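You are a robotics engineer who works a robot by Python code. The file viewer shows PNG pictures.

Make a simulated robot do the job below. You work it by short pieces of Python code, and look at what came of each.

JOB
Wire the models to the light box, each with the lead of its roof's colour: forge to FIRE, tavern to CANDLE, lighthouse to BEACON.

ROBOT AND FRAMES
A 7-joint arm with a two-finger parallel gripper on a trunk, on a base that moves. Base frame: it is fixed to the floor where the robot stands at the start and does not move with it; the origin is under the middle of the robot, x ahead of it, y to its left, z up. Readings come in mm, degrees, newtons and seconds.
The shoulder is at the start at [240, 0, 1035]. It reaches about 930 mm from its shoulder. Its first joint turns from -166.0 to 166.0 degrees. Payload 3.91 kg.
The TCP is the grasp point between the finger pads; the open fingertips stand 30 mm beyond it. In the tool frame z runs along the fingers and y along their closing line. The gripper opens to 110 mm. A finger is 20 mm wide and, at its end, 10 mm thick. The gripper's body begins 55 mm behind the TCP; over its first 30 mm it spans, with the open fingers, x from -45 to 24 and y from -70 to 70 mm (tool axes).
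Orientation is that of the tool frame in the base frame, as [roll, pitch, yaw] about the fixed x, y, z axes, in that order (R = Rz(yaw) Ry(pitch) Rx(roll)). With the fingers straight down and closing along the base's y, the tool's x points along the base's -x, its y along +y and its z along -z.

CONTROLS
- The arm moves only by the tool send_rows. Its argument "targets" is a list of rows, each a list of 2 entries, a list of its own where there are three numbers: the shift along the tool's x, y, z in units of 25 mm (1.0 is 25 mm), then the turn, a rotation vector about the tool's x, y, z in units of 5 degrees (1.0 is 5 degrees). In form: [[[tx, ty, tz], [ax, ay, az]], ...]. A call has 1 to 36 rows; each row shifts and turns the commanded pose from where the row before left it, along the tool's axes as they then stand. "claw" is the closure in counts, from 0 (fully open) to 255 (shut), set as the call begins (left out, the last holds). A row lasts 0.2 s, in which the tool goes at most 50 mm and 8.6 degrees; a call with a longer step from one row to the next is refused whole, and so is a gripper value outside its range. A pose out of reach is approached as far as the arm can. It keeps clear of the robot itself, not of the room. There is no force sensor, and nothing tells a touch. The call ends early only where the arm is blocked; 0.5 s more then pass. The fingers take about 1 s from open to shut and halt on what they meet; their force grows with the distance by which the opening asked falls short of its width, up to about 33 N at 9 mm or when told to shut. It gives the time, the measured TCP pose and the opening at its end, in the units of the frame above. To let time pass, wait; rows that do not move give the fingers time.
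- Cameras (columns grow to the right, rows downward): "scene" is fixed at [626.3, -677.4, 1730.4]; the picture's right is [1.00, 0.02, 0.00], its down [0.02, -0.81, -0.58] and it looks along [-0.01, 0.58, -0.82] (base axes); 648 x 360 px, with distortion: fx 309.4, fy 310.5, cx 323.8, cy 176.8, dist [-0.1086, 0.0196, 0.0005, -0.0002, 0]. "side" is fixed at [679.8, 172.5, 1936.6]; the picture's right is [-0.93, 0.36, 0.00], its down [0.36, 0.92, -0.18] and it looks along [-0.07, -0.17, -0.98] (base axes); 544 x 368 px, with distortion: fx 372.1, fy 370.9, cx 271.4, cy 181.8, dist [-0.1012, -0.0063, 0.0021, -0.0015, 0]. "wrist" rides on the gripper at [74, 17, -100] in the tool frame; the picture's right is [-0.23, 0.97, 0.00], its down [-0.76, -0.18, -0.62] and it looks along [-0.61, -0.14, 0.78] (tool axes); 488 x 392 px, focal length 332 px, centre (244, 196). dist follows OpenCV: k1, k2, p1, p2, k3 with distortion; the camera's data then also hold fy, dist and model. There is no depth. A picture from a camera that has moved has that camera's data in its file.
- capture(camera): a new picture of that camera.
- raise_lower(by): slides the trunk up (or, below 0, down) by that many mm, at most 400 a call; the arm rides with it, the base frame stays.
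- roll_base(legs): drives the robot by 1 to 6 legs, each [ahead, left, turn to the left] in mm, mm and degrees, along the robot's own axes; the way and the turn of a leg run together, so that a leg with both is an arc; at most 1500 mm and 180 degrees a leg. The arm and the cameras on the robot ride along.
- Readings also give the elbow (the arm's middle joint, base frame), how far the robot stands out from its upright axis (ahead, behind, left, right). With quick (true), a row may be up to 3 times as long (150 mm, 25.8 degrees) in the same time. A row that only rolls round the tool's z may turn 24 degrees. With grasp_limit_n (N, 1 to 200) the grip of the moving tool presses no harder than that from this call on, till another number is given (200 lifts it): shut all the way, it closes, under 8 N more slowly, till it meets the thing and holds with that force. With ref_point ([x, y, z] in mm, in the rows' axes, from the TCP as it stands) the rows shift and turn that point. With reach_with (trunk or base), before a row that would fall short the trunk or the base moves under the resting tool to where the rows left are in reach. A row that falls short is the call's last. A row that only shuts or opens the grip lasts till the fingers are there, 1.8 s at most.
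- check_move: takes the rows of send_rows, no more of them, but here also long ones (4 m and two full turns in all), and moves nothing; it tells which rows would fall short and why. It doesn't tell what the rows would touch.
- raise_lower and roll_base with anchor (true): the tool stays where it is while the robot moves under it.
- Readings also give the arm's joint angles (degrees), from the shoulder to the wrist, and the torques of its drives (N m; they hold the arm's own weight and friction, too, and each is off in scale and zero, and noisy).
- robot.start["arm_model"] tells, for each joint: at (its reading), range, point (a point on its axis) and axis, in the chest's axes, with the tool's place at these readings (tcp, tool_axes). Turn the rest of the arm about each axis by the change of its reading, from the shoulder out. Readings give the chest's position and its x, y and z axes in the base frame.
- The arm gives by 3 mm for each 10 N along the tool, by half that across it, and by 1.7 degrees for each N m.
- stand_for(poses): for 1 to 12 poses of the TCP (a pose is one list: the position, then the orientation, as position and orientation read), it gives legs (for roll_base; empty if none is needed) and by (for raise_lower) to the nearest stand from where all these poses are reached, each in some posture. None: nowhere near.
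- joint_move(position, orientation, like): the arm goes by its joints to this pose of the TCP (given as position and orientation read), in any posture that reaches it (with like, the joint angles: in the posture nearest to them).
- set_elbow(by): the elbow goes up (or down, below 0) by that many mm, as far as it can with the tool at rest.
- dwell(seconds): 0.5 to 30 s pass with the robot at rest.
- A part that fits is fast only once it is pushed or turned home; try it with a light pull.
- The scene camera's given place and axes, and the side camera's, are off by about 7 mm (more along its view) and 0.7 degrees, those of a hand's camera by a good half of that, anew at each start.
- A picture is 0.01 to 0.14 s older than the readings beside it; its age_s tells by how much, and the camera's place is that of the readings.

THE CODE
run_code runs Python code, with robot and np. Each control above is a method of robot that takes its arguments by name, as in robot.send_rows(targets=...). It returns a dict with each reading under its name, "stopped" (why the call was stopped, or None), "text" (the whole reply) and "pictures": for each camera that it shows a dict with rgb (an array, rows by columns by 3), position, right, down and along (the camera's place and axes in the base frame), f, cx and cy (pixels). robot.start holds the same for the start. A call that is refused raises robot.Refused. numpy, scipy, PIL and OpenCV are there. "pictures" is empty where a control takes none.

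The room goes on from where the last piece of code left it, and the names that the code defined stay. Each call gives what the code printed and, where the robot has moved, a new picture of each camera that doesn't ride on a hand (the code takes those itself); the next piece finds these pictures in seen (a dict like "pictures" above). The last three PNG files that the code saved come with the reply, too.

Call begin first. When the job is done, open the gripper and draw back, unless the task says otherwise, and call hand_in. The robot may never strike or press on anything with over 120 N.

Request:
begin()

```text
The code runs in /workdir/runs/start0.
time_s: 0.0
position: [343.2, 337.9, 1086.9]
orientation: [-179.9, 0.0, -180.0]
opening: 109.7
joint angles: [-8.6, 109.0, -58.8, 117.1, -57.7, 106.7, -44.1]
joint torques: [0.18, 16.28, 7.8, -3.76, -0.04, -0.08, 0.03]
elbow: [564.1, 80.3, 1168.4]
trunk travel left (down, up): [-550.0, 132.0]
robot x, y, heading: [-3.0, -1.3, -0.2]
stands out: [640.0, 340.0, 408.0, 340.0]
chest position: [140.1, -0.7, 1035.5]
chest axes: [[1.0, 0.0, 0.0], [0.0, 1.0, 0.0], [0.0, 0.0, 1.0]]
at 0 s; pictures: scene, side
```

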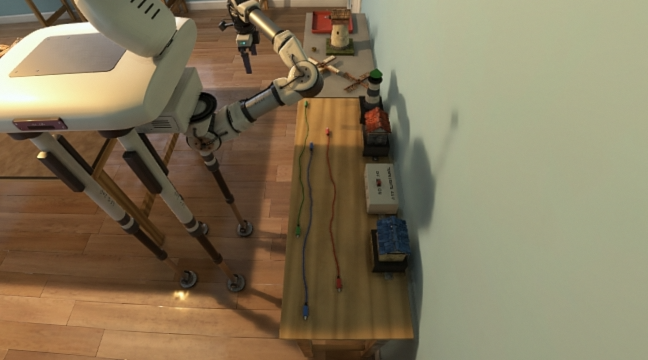

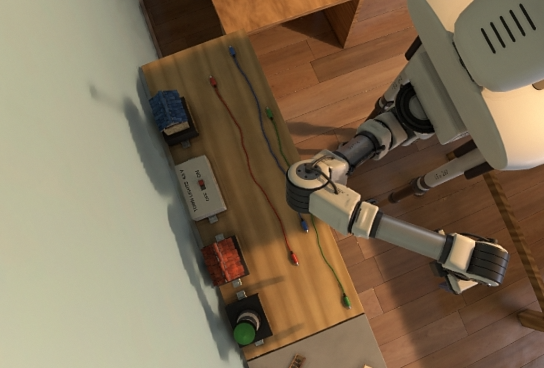

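```python
from PIL import Image
import cv2, json
print(robot.start.keys())
print(robot.start['text'])
print(robot.start['arm_model'])
for k,v in robot.start['pictures'].items():
    print(k,{a:b for a,b in v.items() if a!='rgb'})
def save(rgb,name,s=3,box=None):
    im=Image.fromarray(rgb)
    if box: im=im.crop(box)
    im=im.resize((int(im.width*s),int(im.height*s)),Image.BICUBIC)
    im.save(name)
P=robot.start['pictures']
save(P['scene']['rgb'],'a.png',4,(250,0,470,360))
save(P['side']['rgb'],'b.png',4,(120,20,400,368))
w=robot.capture(camera='wrist')
print(w['text'])
save(w['pictures']['wrist']['rgb'],'c.png',2)
print({a:b for a,b in w['pictures']['wrist'].items() if a!='rgb'})
```

```text
dict_keys(['stopped', 'text', 'time_s', 'position', 'orientation', 'opening', 'joint angles', 'joint torques', 'elbow', 'trunk travel left (down, up)', 'robot x, y, heading', 'stands out', 'chest position', 'chest axes', 'pictures', 'arm_model'])
time_s: 0.0
position: [343.2, 337.9, 1086.9]
orientation: [-179.9, 0.0, -180.0]
opening: 109.7
joint angles: [-8.6, 109.0, -58.8, 117.1, -57.7, 106.7, -44.1]
joint torques: [0.18, 16.28, 7.8, -3.76, -0.04, -0.08, 0.03]
elbow: [564.1, 80.3, 1168.4]
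trunk travel left (down, up): [-550.0, 132.0]
robot x, y, heading: [-3.0, -1.3, -0.2]
stands out: [640.0, 340.0, 408.0, 340.0]
chest position: [140.1, -0.7, 1035.5]
chest axes: [[1.0, 0.0, 0.0], [0.0, 1.0, 0.0], [0.0, 0.0, 1.0]]
{'at': [-8.64, 108.98, -58.82, 117.05, -57.66, 106.73, -44.09], 'range': [[-164.0, 164.0], [-66.0, 124.0], [-147.0, 147.0], [2.0, 147.0], [-164.0, 164.0], [-115.0, 115.0], [-172.0, 172.0]], 'point': [[100.0, 0.0, 100.0], [100.0, 0.0, 0.0], [201.0, 15.3, 35.1], [426.1, 80.1, 134.4], [371.5, 174.5, 185.6], [203.1, 337.6, 256.1], [203.1, 337.6, 186.1]], 'axis': [[0.0, 0.0, -1.0], [0.1503, -0.9886, 0.0], [0.9349, 0.1421, 0.3253], [-0.1973, -0.5536, 0.809], [-0.688, 0.6661, 0.288], [-0.6956, -0.7184, 0.0], [-0.0001, 0.0002, -1.0]], 'slides': [False, False, False, False, False, False, False], 'tcp': [203.1, 337.6, 51.1], 'tool_axes': [[-1.0, -0.0002, 0.0001], [-0.0002, 1.0, 0.0002], [-0.0001, 0.0002, -1.0]]}
scene {'position': array([ 626.3, -677.4, 1730.4]), 'right': array([0.9998, 0.0214, 0.    ]), 'down': array([ 0.0175, -0.815 , -0.5792]), 'along': array([-0.0124,  0.5791, -0.8152]), 'f': 309.4, 'cx': 323.8, 'cy': 176.8, 'fy': 310.5, 'dist': array([-0.1086,  0.0196,  0.0005, -0.0002,  0.    ]), 'model': 'radial', 'age_s': 0.096}
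wrist {'position': array([ 270.1,  353.4, 1186.1]), 'right': array([ 2.271e-01,  9.739e-01, -2.000e-04]), 'down': array([ 0.7616, -0.1775,  0.6232]), 'along': array([ 0.6068, -0.1416, -0.7821]), 'f': 331.7, 'cx': 244.0, 'cy': 196.0, 'age_s': 0.083}
side {'position': array([ 679.8,  172.5, 1936.6]), 'right': array([-0.9319,  0.3627,  0.    ]), 'down': array([ 0.3568,  0.9168, -0.1792]), 'along': array([-0.065 , -0.167 , -0.9838]), 'f': 372.1, 'cx': 271.4, 'cy': 181.8, 'fy': 370.9, 'dist': array([-0.1012, -0.0063,  0.0021, -0.0015,  0.    ]), 'model': 'radial', 'age_s': 0.097}
taken
{'position': array([ 270.1,  353.4, 1186.1]), 'right': array([ 2.271e-01,  9.739e-01, -2.000e-04]), 'down': array([ 0.7616, -0.1775,  0.6232]), 'along': array([ 0.6068, -0.1416, -0.7821]), 'f': 331.7, 'cx': 244.0, 'cy': 196.0, 'age_s': 0.083}
at 0 s; pictures: a.png, b.png, c.png
```

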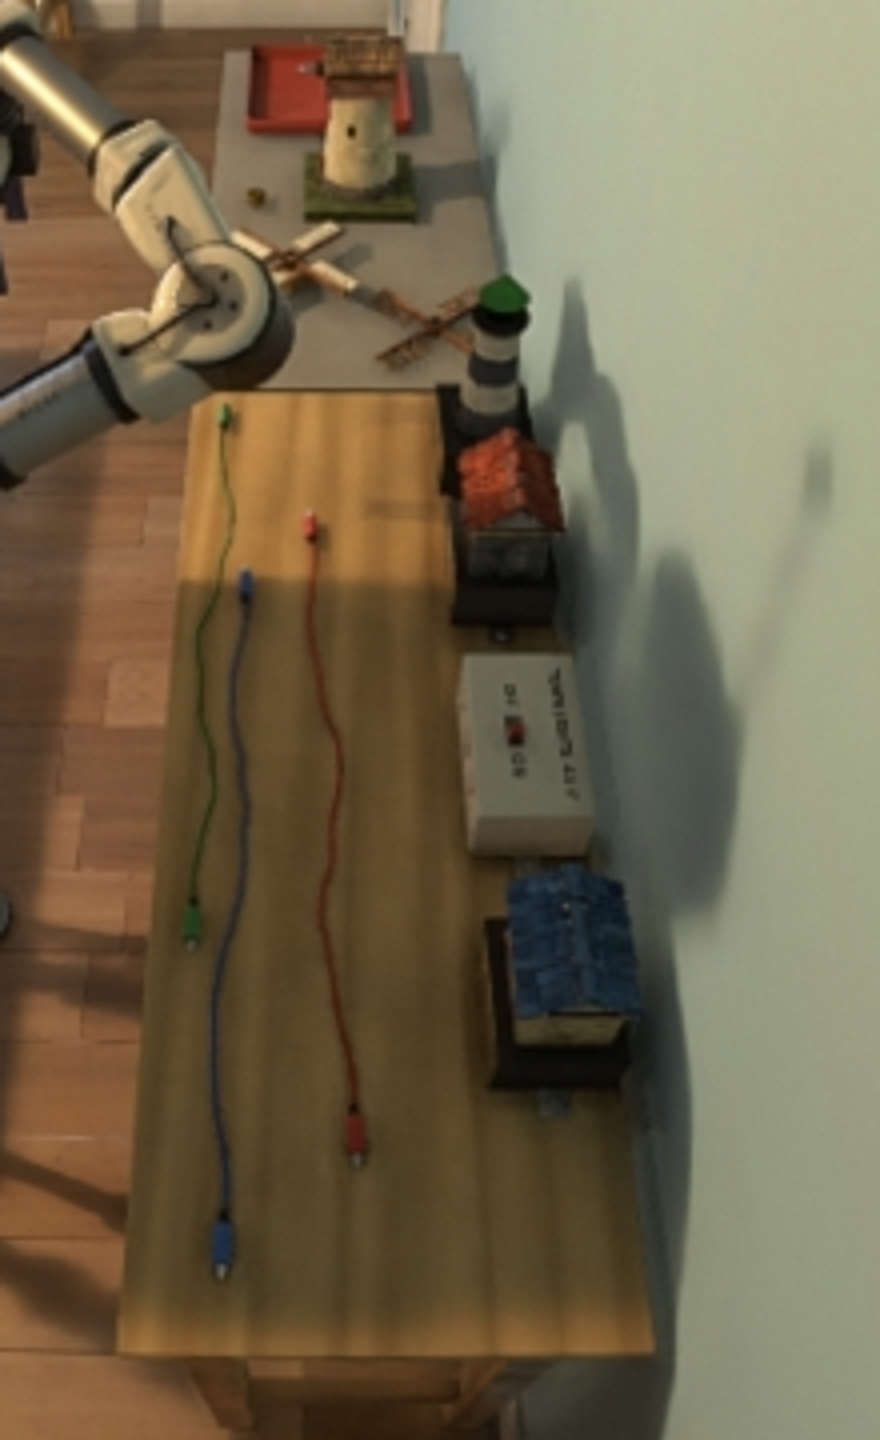

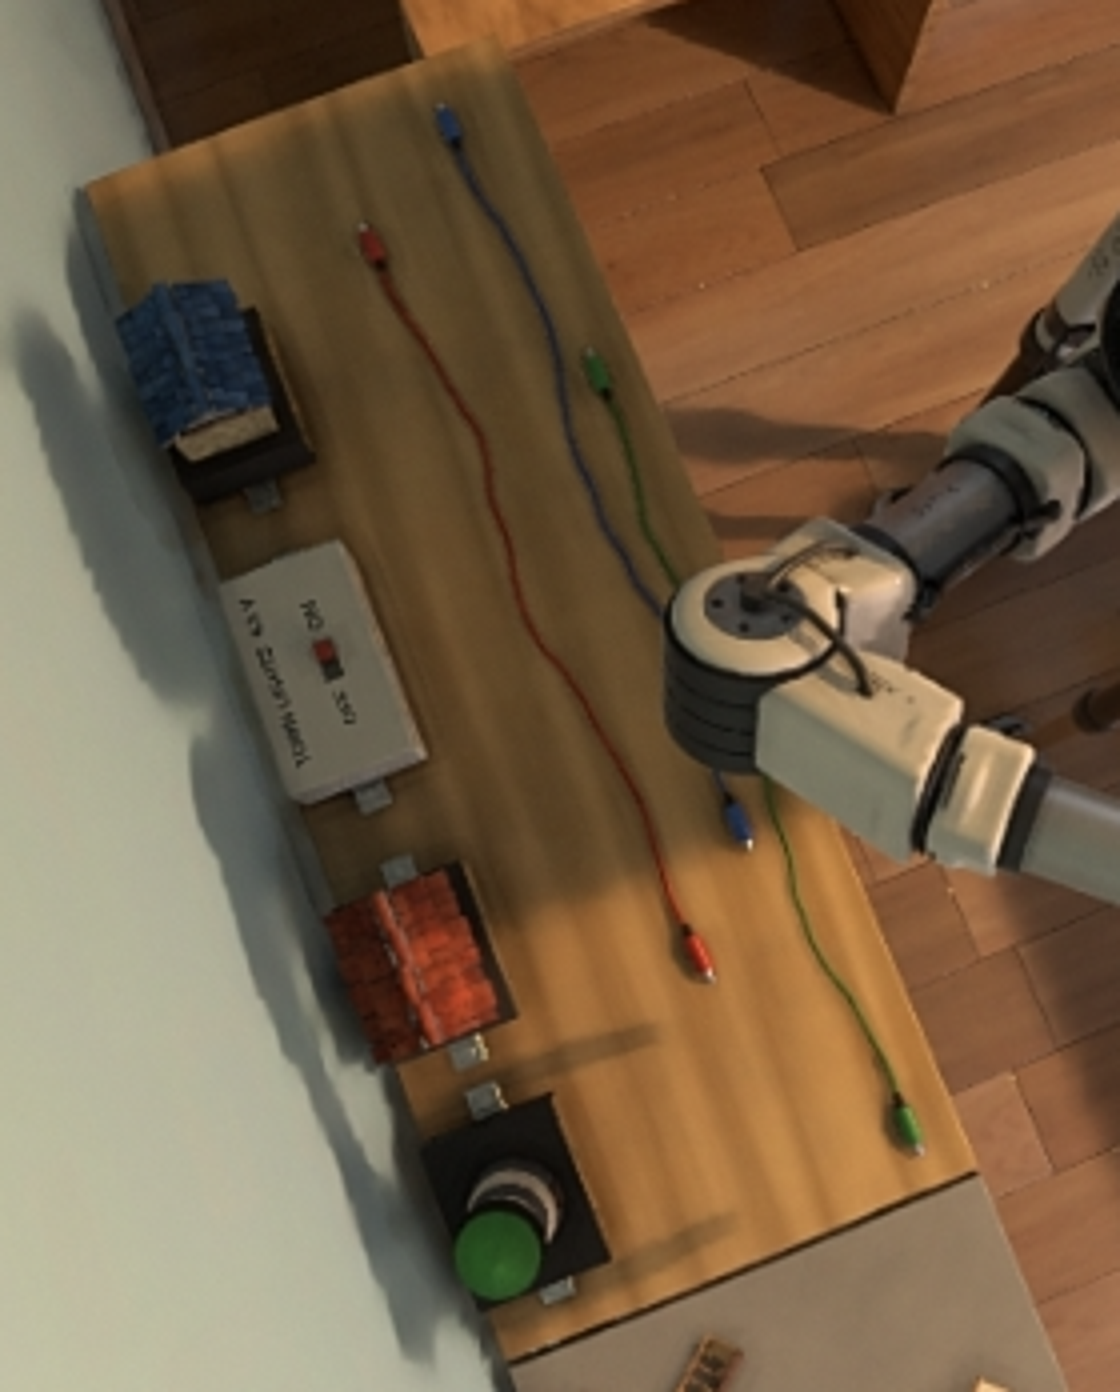

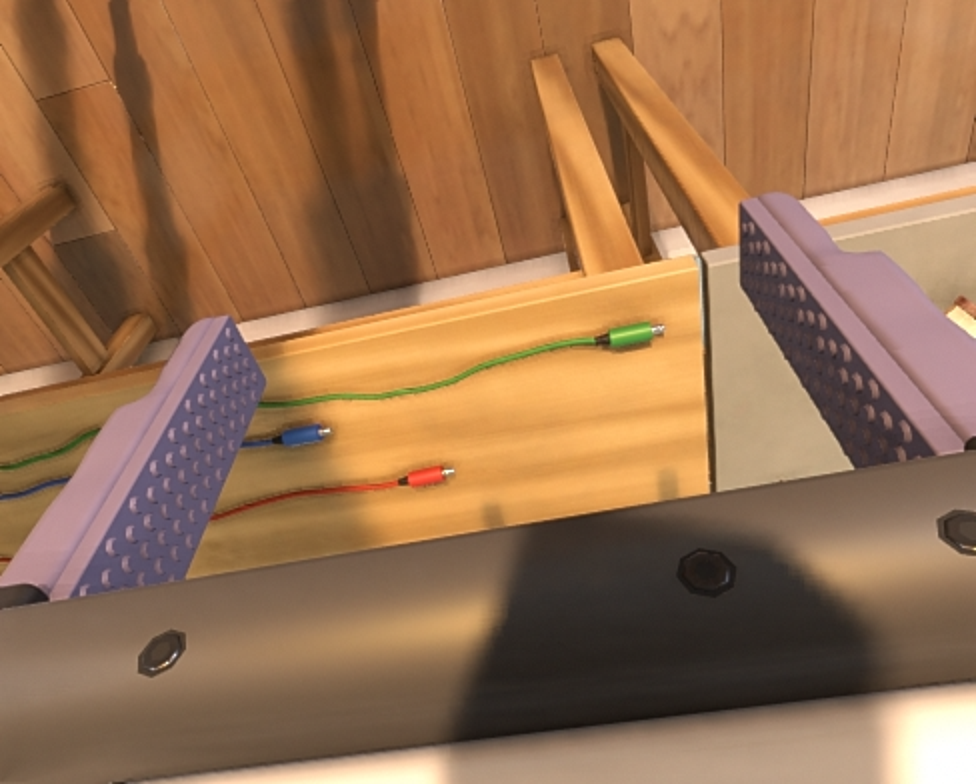

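```python
from scipy.spatial.transform import Rotation as Rot
def Kmat(c): return np.array([[c['f'],0,c['cx']],[0,c.get('fy',c['f']),c['cy']],[0,0,1.]])
def camR(c):
    M=np.array([c['right'],c['down'],c['along']],float).T
    u,s,vt=np.linalg.svd(M); return u@vt
def ray(c,uv):
    d=np.array(c.get('dist',np.zeros(5)),float)
    p=cv2.undistortPointsIter(np.array([[uv]],float),Kmat(c),d,None,None,(3,50,1e-9))[0,0]
    v=camR(c)@np.array([p[0],p[1],1]); return np.array(c['position'],float),v/np.linalg.norm(v)
def proj(c,X):
    X=np.atleast_2d(np.array(X,float))
    q=(X-c['position'])@camR(c)
    d=np.array(c.get('dist',np.zeros(5)),float)
    return cv2.projectPoints(q,np.zeros(3),np.zeros(3),Kmat(c),d)[0][:,0,:].squeeze()
def tri(obs):
    A=np.zeros((3,3));b=np.zeros(3)
    rs=[ray(c,uv) for c,uv in obs]
    for o,v in rs:
        M=np.eye(3)-np.outer(v,v);A+=M;b+=M@o
    X=np.linalg.solve(A,b)
    return X,[round(float(np.linalg.norm(np.cross(X-o,v))),1) for o,v in rs]
def onplane(c,uv,z,ax=2):
    o,v=ray(c,uv); return o+v*(z-o[ax])/v[ax]
np.set_printoptions(precision=1,suppress=True,linewidth=150)
sc=P['scene'];sd=P['side'];w0=w['pictures']['wrist']
A=lambda x,y:(250+x/4-.5,y/4-.5); B=lambda x,y:(120+x/4-.5,20+y/4-.5); C=lambda x,y:(x/2-.5,y/2-.5)
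pts={'blueR':(A(222,1243),B(449,125),None),'redR':(A(356,1133),B(372,245),None),'greenR':(A(192,920),B(597,372),None),
'blueL':(A(246,585),B(738,823),C(300,435)),'redL':(A(310,527),B(697,953),C(427,476)),'greenL':(A(225,417),B(906,1125),C(630,335)),
'tblcornerRfar':(A(652,1352),B(85,190),None),'tblcornerRnear':(A(118,1352),B(495,35),None),
'boxtopRnear':(A(481,815),B(338,541),None),'boxtopLnear':(A(464,657),B(421,755),None),'boxtopRfar':(A(592,815),B(219,585),None),'boxtopLfar':(A(571,655),B(297,800),None),
'lighthouse':(A(503,288),B(497,1255),None)}
for k,(a,b,c) in pts.items():
    o=[(sc,a),(sd,b)]
    print(k,*tri(o), *(tri(o+[(w0,c)]) if c else ''))
```

```text
blueR [ 567.3 -486.6  805. ] [1.3, 1.3]
redR [ 663.4 -405.6  806.1] [1.0, 1.0]
greenR [ 530.6 -234.   806.2] [0.1, 0.1]
blueL [558.7 141.1 790.9] [1.4, 1.4] [562.7 136.2 807. ] [8.1, 5.4, 6.9]
redL [623.2 221.2 791.9] [2.8, 2.8] [626.3 216.6 807.3] [9.3, 3.8, 7.4]
greenL [523.7 399.4 782.9] [2.5, 2.5] [529.3 389.6 803.1] [10.6, 5.6, 8.4]
tblcornerRfar [ 872.8 -554.7  791. ] [0.5, 0.5]
tblcornerRnear [ 499.  -560.3  794.8] [0.5, 0.5]
boxtopRnear [ 766.1 -160.7  858.8] [0.6, 0.6]
boxtopLnear [763.6  11.7 846.3] [0.9, 0.9]
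boxtopRfar [ 858.6 -160.4  861. ] [2.1, 2.1]
boxtopLfar [859.4  10.9 853.1] [0.6, 0.6]
lighthouse [ 808.5  335.8 1008.7] [5.5, 5.5]
at 0 s; pictures: none, as the robot has not moved
```

```python
state={'r':robot.start}
def Rof(r): return Rot.from_euler('xyz',r['orientation'],degrees=True).as_matrix()
def pose(): 
    r=state['r']; return np.array(r['position'],float),Rof(r)
def eul(R): return Rot.from_matrix(R).as_euler('xyz',degrees=True)
def Rz(a): return Rot.from_euler('z',a,degrees=True).as_matrix()
def Ry(a): return Rot.from_euler('y',a,degrees=True).as_matrix()
def Rx(a): return Rot.from_euler('x',a,degrees=True).as_matrix()
R0=np.diag([-1.,1,-1])
def ori(yaw=0,tilt=0,flip=False):
    R=Rz(yaw)@Ry(-tilt)@R0
    return R@Rz(180) if flip else R
def mkrows(p,R,wps,step=30,astep=6):
    rows=[]
    for (p1,R1) in wps:
        p1=np.array(p1,float)
        rv=Rot.from_matrix(R.T@R1).as_rotvec()
        n=max(1,int(np.ceil(max(np.linalg.norm(p1-p)/step,np.degrees(np.linalg.norm(rv))/astep))))
        dp=(p1-p)/n; dR=Rot.from_rotvec(rv/n).as_matrix()
        for i in range(n):
            rows.append([list(map(float,R.T@dp/25)),list(map(float,np.degrees(rv/n)/5))])
            R=R@dR
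        p=p1;R=R1
    return rows
def brief(r):
    print('t',r['time_s'],'pos',r['position'],'ori',r['orientation'],'open',r['opening'],'q',r['joint angles'],'elbow',r['elbow'],'stopped',r['stopped'])
def send(rows,**k):
    r=robot.send_rows(targets=rows,**k); state['r']=r; return r
def go(p1,R1=None,step=30,astep=6,v=True,**k):
    p,R=pose()
    if R1 is None:R1=R
    rows=mkrows(p,R,[(p1,R1)],step,astep)
    for i in range(0,len(rows),36):
        r=send(rows[i:i+36],**k)
        if r['stopped']: break
    if v: brief(r)
    return r
def chk(wps):
    p,R=pose()
    rows=mkrows(p,R,wps,100,20)
    r=robot.check_move(targets=rows); print(r['text']); return r
def cap(cam='wrist'):
    return robot.capture(camera=cam)['pictures'][cam]
print(ori(0,30))
chk([((500,-75,1030),ori(0,25))])
```

```text
[[-0.9  0.   0.5]
 [ 0.   1.   0. ]
 [-0.5  0.  -0.9]]
would fall short: row 4, 5 (row 4: joint 4 at its end (1 is at the shoulder); short by 84.0 mm and 5.0 degrees; the last pose is in reach with the trunk moved by -50.0 mm; with reach_with the robot looks for a place from which the rows are in reach)
at 0 s; pictures: scene, side
```

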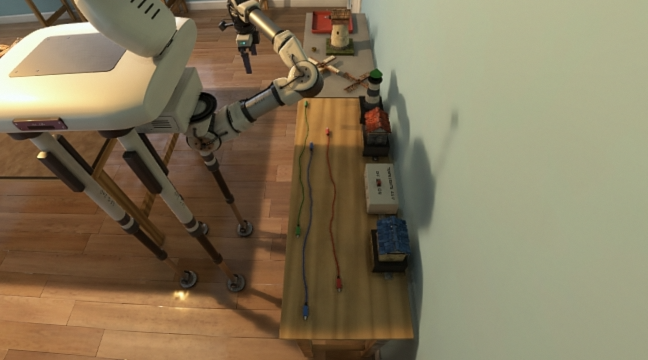

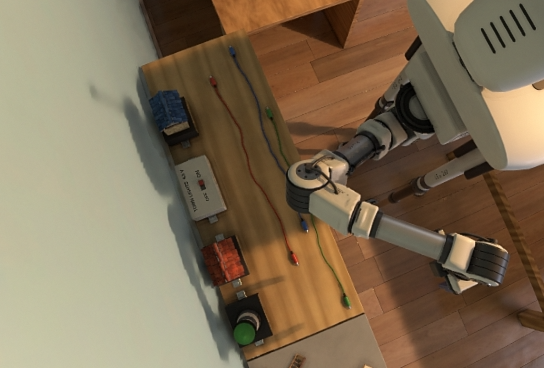

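```python
chk([((560,300,1080),ori(0,10)),((620,100,1000),ori(0,20)),((620,-75,930),ori(0,25))])
am=robot.start['arm_model']
def fk(q,chest=None):
    if chest is None: chest=np.array(state['r']['chest position'],float)
    T=np.eye(4);pts=[]
    for i in range(7):
        a=np.array(am['axis'][i]);a=a/np.linalg.norm(a);p=np.array(am['point'][i])
        pts.append((T@np.r_[p,1])[:3]+chest)
        R=Rot.from_rotvec(a*np.radians(q[i]-am['at'][i])).as_matrix()
        M=np.eye(4);M[:3,:3]=R;M[:3,3]=p-R@p;T=T@M
    return (T@np.r_[am['tcp'],1])[:3]+chest,T[:3,:3]@np.array(am['tool_axes']).T,np.array(pts)
print(fk(am['at']))
print(fk([0]*7))
```

```text
every row is in reach
(array([ 343.2,  336.9, 1086.6]), array([[-1., -0., -0.],
       [-0.,  1.,  0.],
       [ 0.,  0., -1.]]), array([[ 240.1,   -0.7, 1135.5],
       [ 240.1,   -0.7, 1035.5],
       [ 341.1,   14.6, 1070.6],
       [ 566.2,   79.4, 1169.9],
       [ 511.6,  173.8, 1221.1],
       [ 343.2,  336.9, 1291.6],
       [ 343.2,  336.9, 1221.6]]))
(array([240.3,  -0.7, 110.5]), array([[-1., -0.,  0.],
       [-0.,  1.,  0.],
       [-0.,  0., -1.]]), array([[ 240.1,   -0.7, 1135.5],
       [ 240.1,   -0.7, 1035.5],
       [ 240.1,   -0.8,  927.5],
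       [ 275.4,   -0.8,  675.5],
       [ 240.2,   -0.7,  560.3],
       [ 240.2,   -0.7,  315.5],
       [ 240.3,   -0.7,  245.5]]))
at 0 s; pictures: scene, side
```

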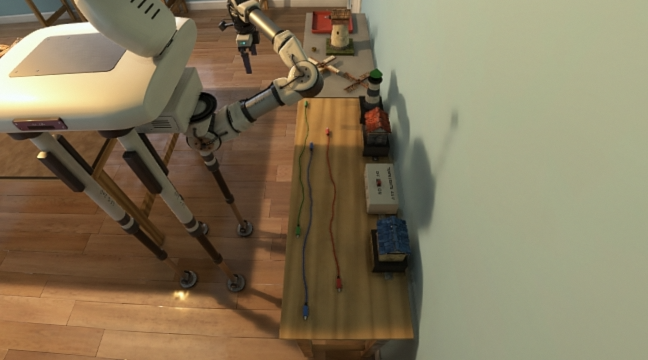

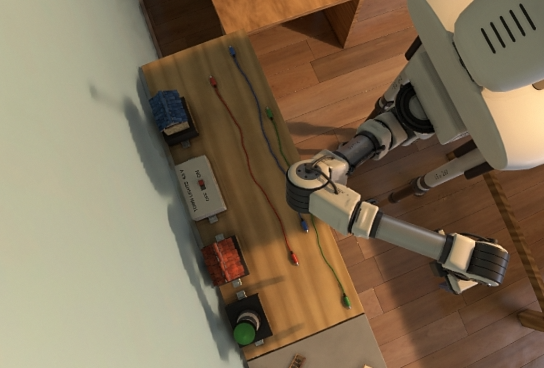

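```python
go((560,300,1080),ori(0,10))
go((620,300,950),ori(0,30))
shots={}
shots['v1']=cap(); save(shots['v1']['rgb'],'c.png',2)
```

```text
t 2.1 pos [560.7, 300.6, 1077.0] ori [179.8, 9.7, -179.8] open 109.7 q [13.3, 111.2, -66.8, 107.6, -71.9, 105.6, -80.6] elbow [569.9, -44.1, 1177.8] stopped None
t 3.6 pos [621.3, 299.1, 953.1] ori [-179.9, 30.0, 179.8] open 109.7 q [15.3, 108.0, -84.9, 120.1, -100.8, 93.5, -74.5] elbow [581.3, -56.6, 1148.7] stopped None
at 4 s; pictures: scene, side, c.png
```

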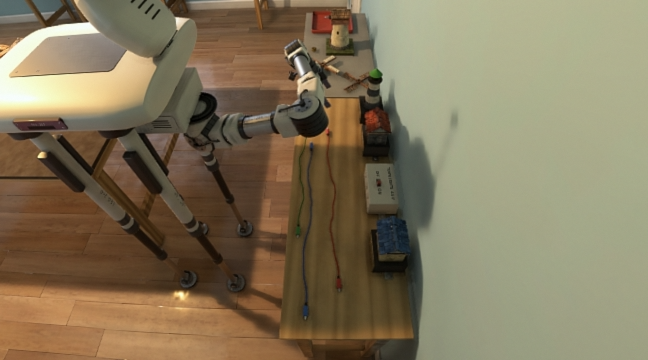

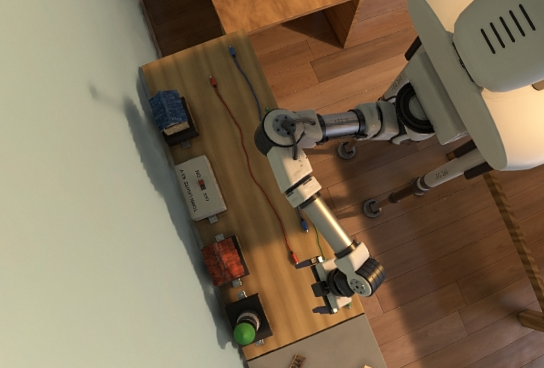

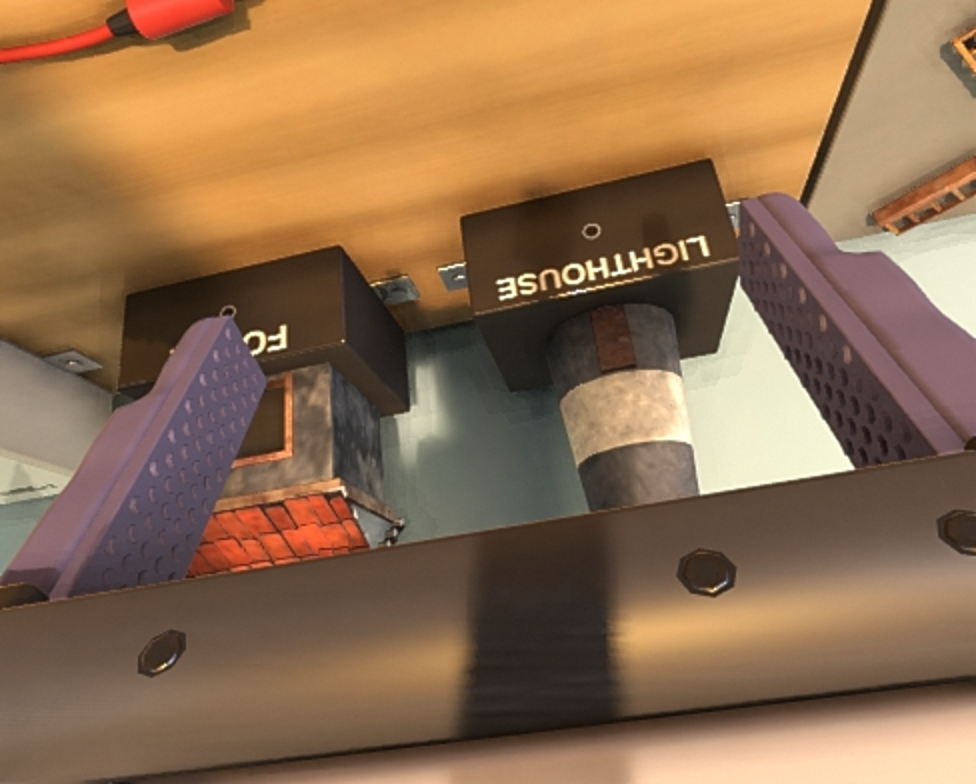

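```python
Z=[[0,0,0],[0,0,0]]
brief(send([Z]*3))
brief(robot.dwell(seconds=1))
brief(send([Z]*3))
def show(c,name='c.png',s=2,box=None):
    # upright view (rotated 180)
    rgb=c['rgb'][::-1,::-1]
    save(np.ascontiguousarray(rgb),name,s,box)
U=lambda x,y,s=2,o=(0,0):(487-(o[0]+(x+.5)/s-.5),391-(o[1]+(y+.5)/s-.5))
shots['v1']=cap()
go((630,170,920),ori(0,30)); brief(send([Z]*3)); shots['v2']=cap(); show(shots['v2'],'a.png')
go((630,-75,920),ori(0,30)); brief(send([Z]*3)); shots['v3']=cap(); show(shots['v3'],'b.png')
```

```text
t 4.3 pos [620.2, 300.5, 951.7] ori [-179.8, 30.5, 179.8] open 109.7 q [15.2, 108.1, -85.1, 120.4, -101.2, 93.5, -74.1] elbow [579.8, -56.1, 1148.8] stopped None
t 5.3 pos [620.2, 300.5, 951.8] ori [-179.8, 30.5, 179.8] open 109.7 q [15.2, 108.1, -85.1, 120.4, -101.2, 93.5, -74.1] elbow [579.8, -56.1, 1148.8] stopped None
t 6.0 pos [620.2, 300.5, 951.7] ori [-179.8, 30.5, 179.8] open 109.7 q [15.2, 108.1, -85.1, 120.4, -101.2, 93.5, -74.1] elbow [579.8, -56.1, 1148.8] stopped None
t 7.5 pos [628.9, 169.5, 919.4] ori [-179.9, 30.0, 180.0] open 109.7 q [39.0, 104.4, -84.0, 135.3, -105.4, 88.0, -81.4] elbow [530.3, -191.0, 1126.6] stopped None
t 8.5 pos [629.0, 169.2, 919.5] ori [180.0, 30.0, -180.0] open 109.7 q [39.2, 104.3, -83.9, 135.4, -105.5, 87.8, -81.7] elbow [530.3, -195.8, 1128.1] stopped None
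t 10.7 pos [632.7, -73.6, 918.8] ori [179.9, 30.0, -179.9] open 109.7 q [85.9, 95.5, -79.8, 141.3, -103.8, 75.4, -121.2] elbow [301.1, -354.6, 1078.1] stopped None
t 11.4 pos [632.5, -73.8, 919.0] ori [180.0, 30.0, -180.0] open 109.7 q [85.8, 95.6, -79.8, 141.3, -103.9, 75.5, -121.1] elbow [300.6, -355.8, 1075.5] stopped None
at 11 s; pictures: scene, side, a.png, b.png
```

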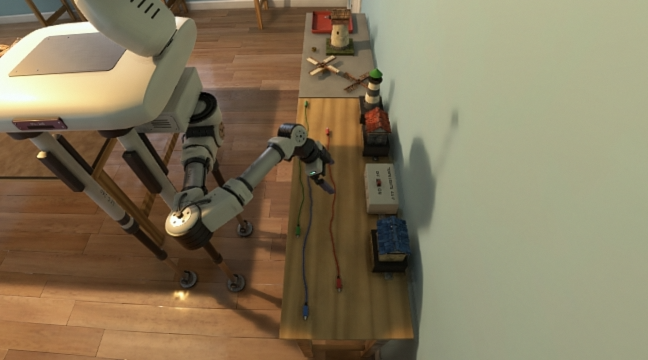

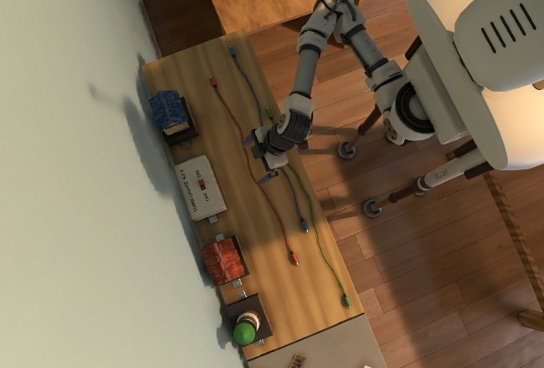

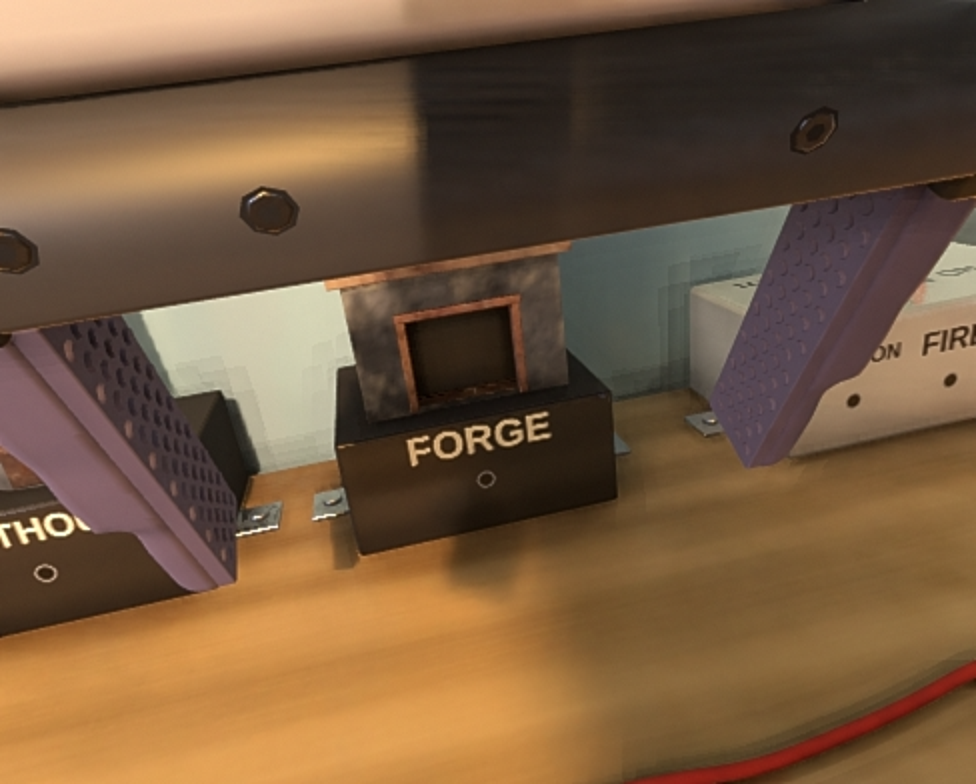

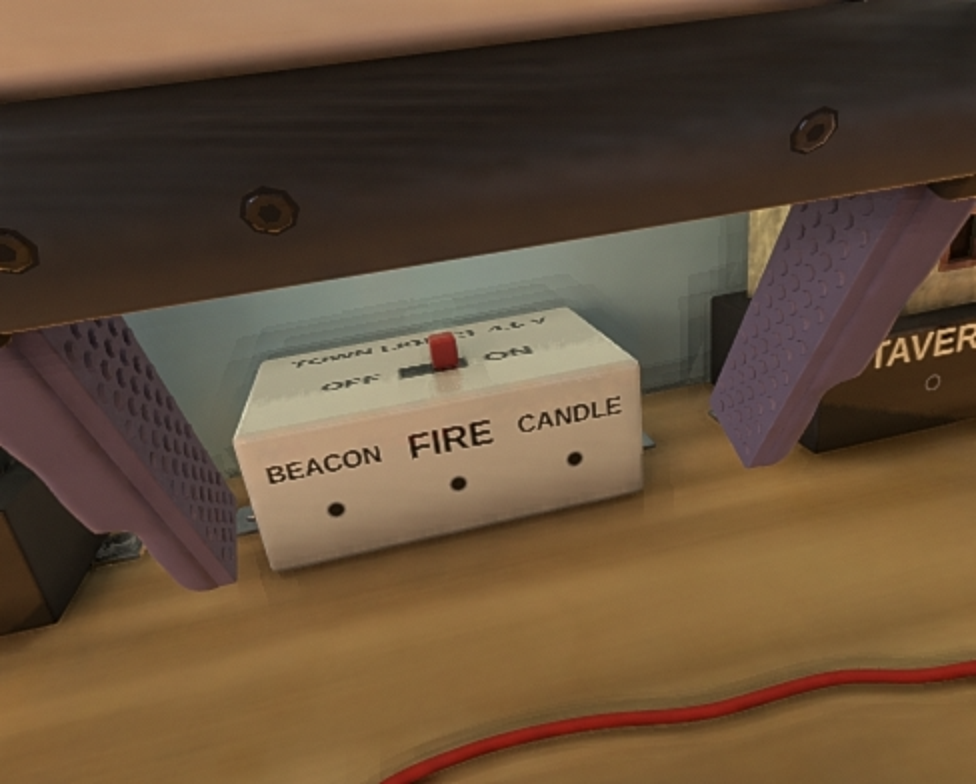

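```python
def go(p1,R1=None,step=30,astep=6,v=True,settle=3,**k):
    p,R=pose()
    if R1 is None:R1=R
    rows=mkrows(p,R,[(p1,R1)],step,astep)+[Z]*settle
    for i in range(0,len(rows),36):
        r=send(rows[i:i+36],**k)
        if r['stopped']: print('STOP',r['text']);break
    if v: brief(r)
    return r
def shot(name):
    c=cap(); c['tp'],c['tR']=pose(); c['q']=state['r']['joint angles']; c['open']=state['r']['opening']; shots[name]=c; return c
print(robot.capture(camera='wrist').keys())
shot('v3')
go((680,-75,880),ori(0,25)); shot('v4')
go((660,-180,890),ori(0,25)); shot('v5')
go((670,-280,890),ori(0,25)); shot('v6')
show(shots['v4'],'a.png');show(shots['v5'],'b.png');show(shots['v6'],'c.png')
```

```text
dict_keys(['stopped', 'text', 'taken', 'pictures'])
t 12.7 pos [678.5, -77.3, 880.0] ori [179.9, 24.7, -179.9] open 109.7 q [78.0, 94.7, -86.9, 131.1, -104.6, 74.8, -124.0] elbow [348.5, -344.4, 1068.0] stopped None
t 14.2 pos [659.6, -180.0, 891.1] ori [179.9, 25.2, 179.9] open 109.7 q [92.6, 93.8, -84.2, 127.6, -98.4, 71.7, -142.7] elbow [259.9, -359.1, 1056.7] stopped None
t 15.7 pos [671.8, -279.8, 890.5] ori [179.9, 25.2, 179.9] open 109.7 q [96.7, 92.2, -84.5, 115.0, -93.8, 70.1, -160.4] elbow [231.4, -360.5, 1049.3] stopped None
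at 16 s; pictures: scene, side, a.png, b.png, c.png
```

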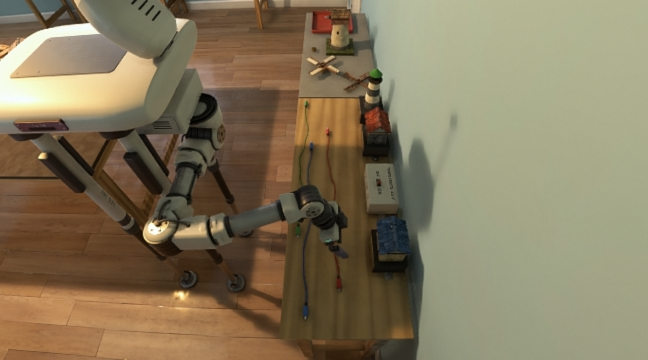

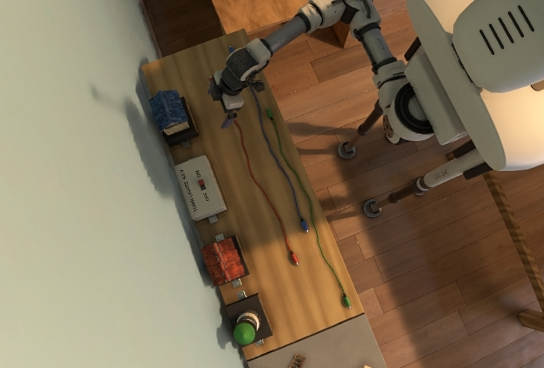

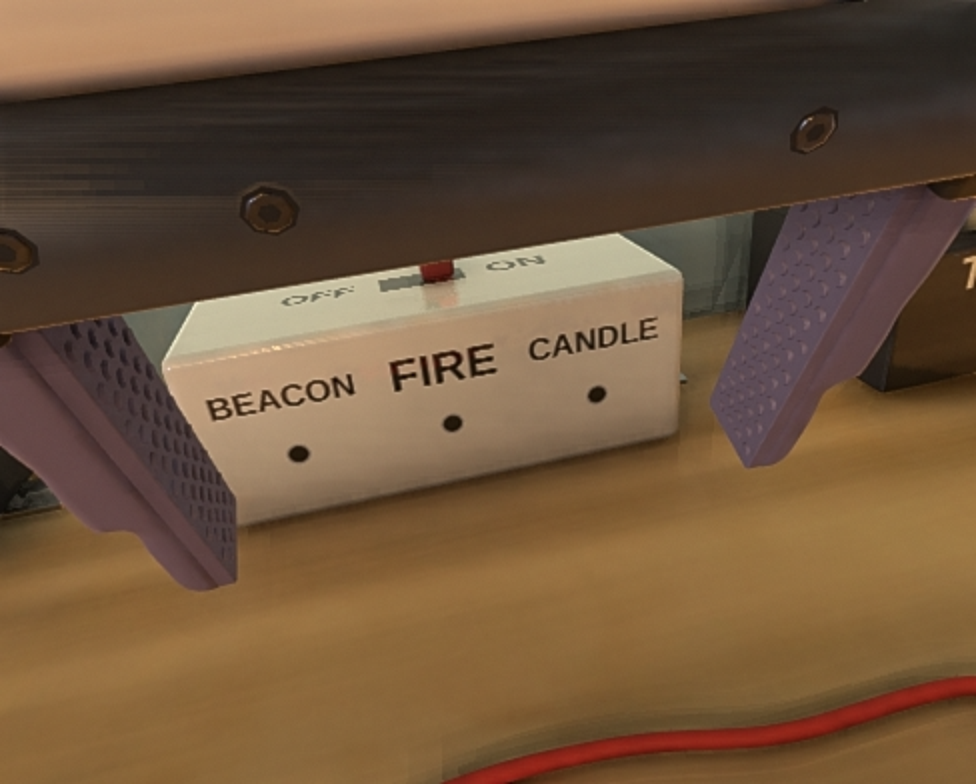

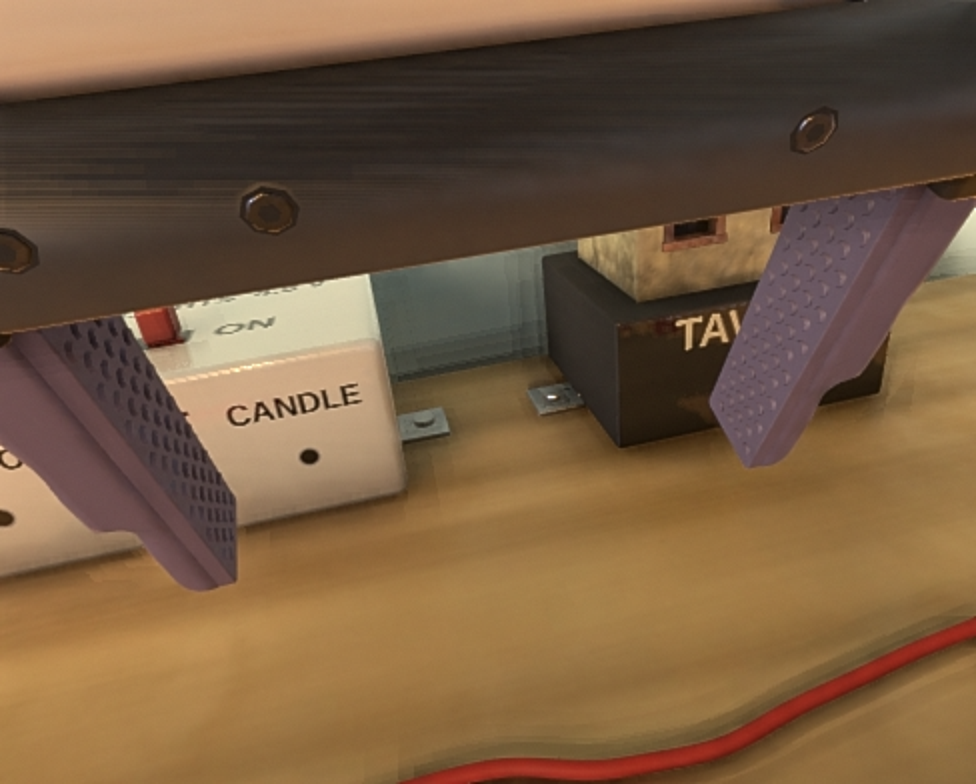

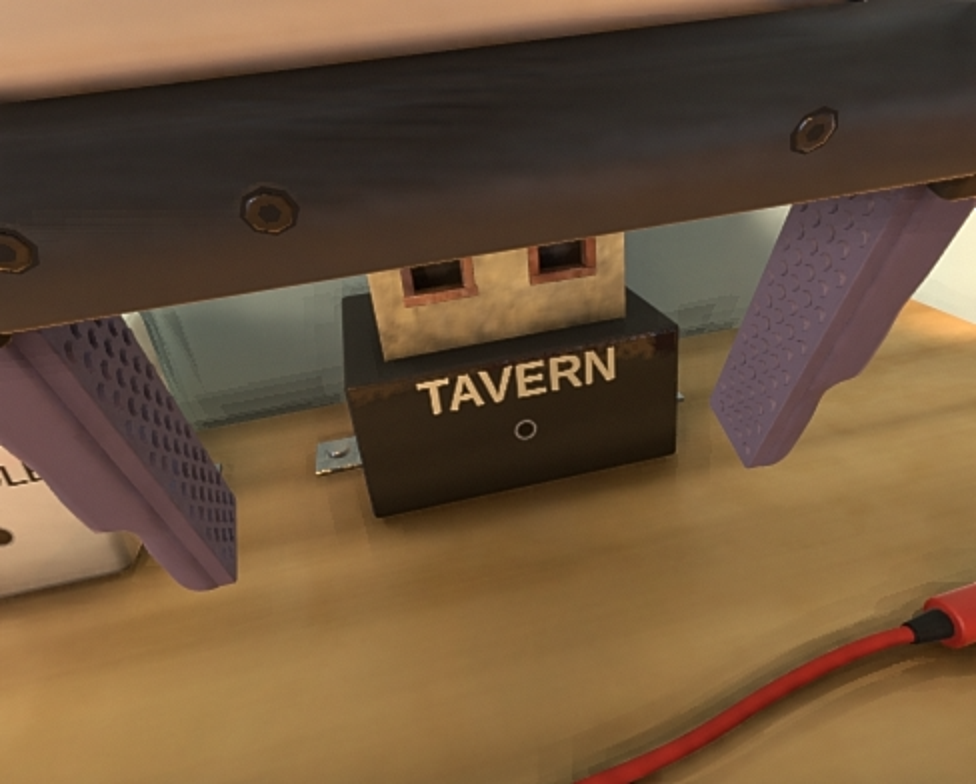

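```python
views=[((660,-130,900),ori(0,25)),((660,-130,900),Rz(20)@ori(0,25)),((660,-20,900),Rz(-25)@ori(0,25)),((680,-40,920),Rz(-10)@ori(0,5)),
((670,-75,900),Rx(15)@ori(0,20)),((670,-75,900),Rx(-15)@ori(0,20)),((660,-75,890),ori(0,38)),((710,-75,870),ori(0,22))]
chk(views)
```

```text
every row is in reach
at 16 s; pictures: scene, side
```

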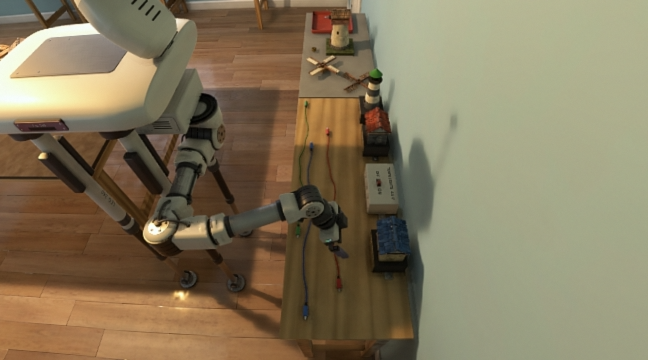

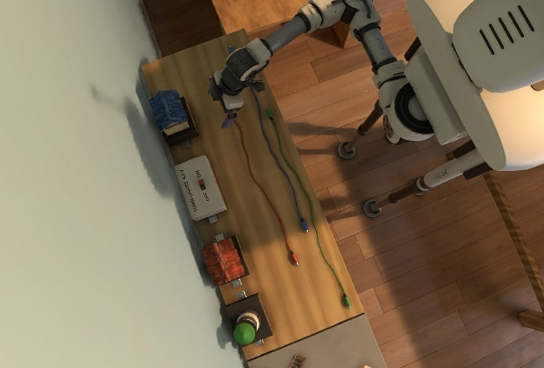

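```python
for i,(p,R) in enumerate(views):
    r=go(p,R); shot('c%d'%i)
    if r['stopped']: break
def montage(names,fn,cols=3,s=1):
    ims=[np.ascontiguousarray(shots[n]['rgb'][::-1,::-1]) for n in names]
    while len(ims)%cols: ims.append(np.zeros_like(ims[0]))
    M=np.vstack([np.hstack(ims[i:i+cols]) for i in range(0,len(ims),cols)])
    save(M,fn,s)
montage(['c%d'%i for i in range(8)],'a.png')
for n in ['c0','c1','c7']:
    c=shots[n]; print(c['tR'].T@(c['position']-c['tp']), np.round(c['tR'].T@camR(c),4).tolist())
```

```text
t 17.6 pos [656.9, -128.0, 900.0] ori [179.8, 24.8, -179.9] open 109.7 q [87.7, 95.9, -83.4, 131.8, -99.0, 73.5, -133.2] elbow [285.9, -356.7, 1075.9] stopped None
t 19.1 pos [659.9, -130.7, 900.1] ori [-179.6, 24.6, -160.2] open 109.7 q [89.3, 93.3, -82.8, 128.1, -91.8, 70.6, -159.2] elbow [279.3, -359.1, 1058.7] stopped None
t 21.4 pos [663.0, -20.2, 900.2] ori [179.8, 25.2, 155.3] open 109.7 q [65.5, 102.4, -85.3, 133.8, -103.0, 86.4, -85.0] elbow [419.8, -304.9, 1109.5] stopped None
t 23.1 pos [678.4, -40.8, 920.1] ori [179.6, 5.1, 169.9] open 109.7 q [65.5, 99.9, -81.3, 118.0, -81.6, 90.3, -116.6] elbow [419.8, -305.0, 1099.5] stopped None
t 24.6 pos [670.0, -75.2, 900.2] ori [164.2, 19.3, 174.5] open 109.7 q [81.8, 87.3, -79.5, 127.1, -90.3, 75.7, -131.5] elbow [325.2, -351.7, 1021.3] stopped None
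t 26.3 pos [669.5, -75.0, 899.8] ori [-163.9, 19.2, -174.4] open 109.7 q [70.3, 102.1, -86.4, 130.8, -103.3, 88.0, -120.9] elbow [390.9, -317.2, 1112.6] stopped None
t 27.8 pos [659.6, -74.2, 889.7] ori [179.8, 38.0, 179.7] open 109.7 q [85.1, 90.4, -86.4, 141.6, -119.7, 71.7, -118.4] elbow [305.9, -356.0, 1036.9] stopped None
t 29.1 pos [710.2, -75.3, 871.3] ori [-179.9, 21.8, -179.9] open 109.7 q [72.8, 93.9, -87.6, 123.7, -102.8, 76.4, -127.0] elbow [381.9, -329.5, 1057.7] stopped None
[  73.4   16.7 -100.5] [[-0.2281, -0.762, -0.6061], [0.9736, -0.1769, -0.1441], [0.0026, -0.623, 0.7822]]
[  72.5   15.5 -100.1] [[-0.2272, -0.7615, -0.607], [0.9738, -0.178, -0.1413], [-0.0004, -0.6233, 0.782]]
[ 74.5  16.8 -99.6] [[-0.228, -0.7613, -0.6069], [0.9736, -0.1766, -0.1443], [0.0027, -0.6238, 0.7815]]
at 29 s; pictures: scene, side, a.png
```

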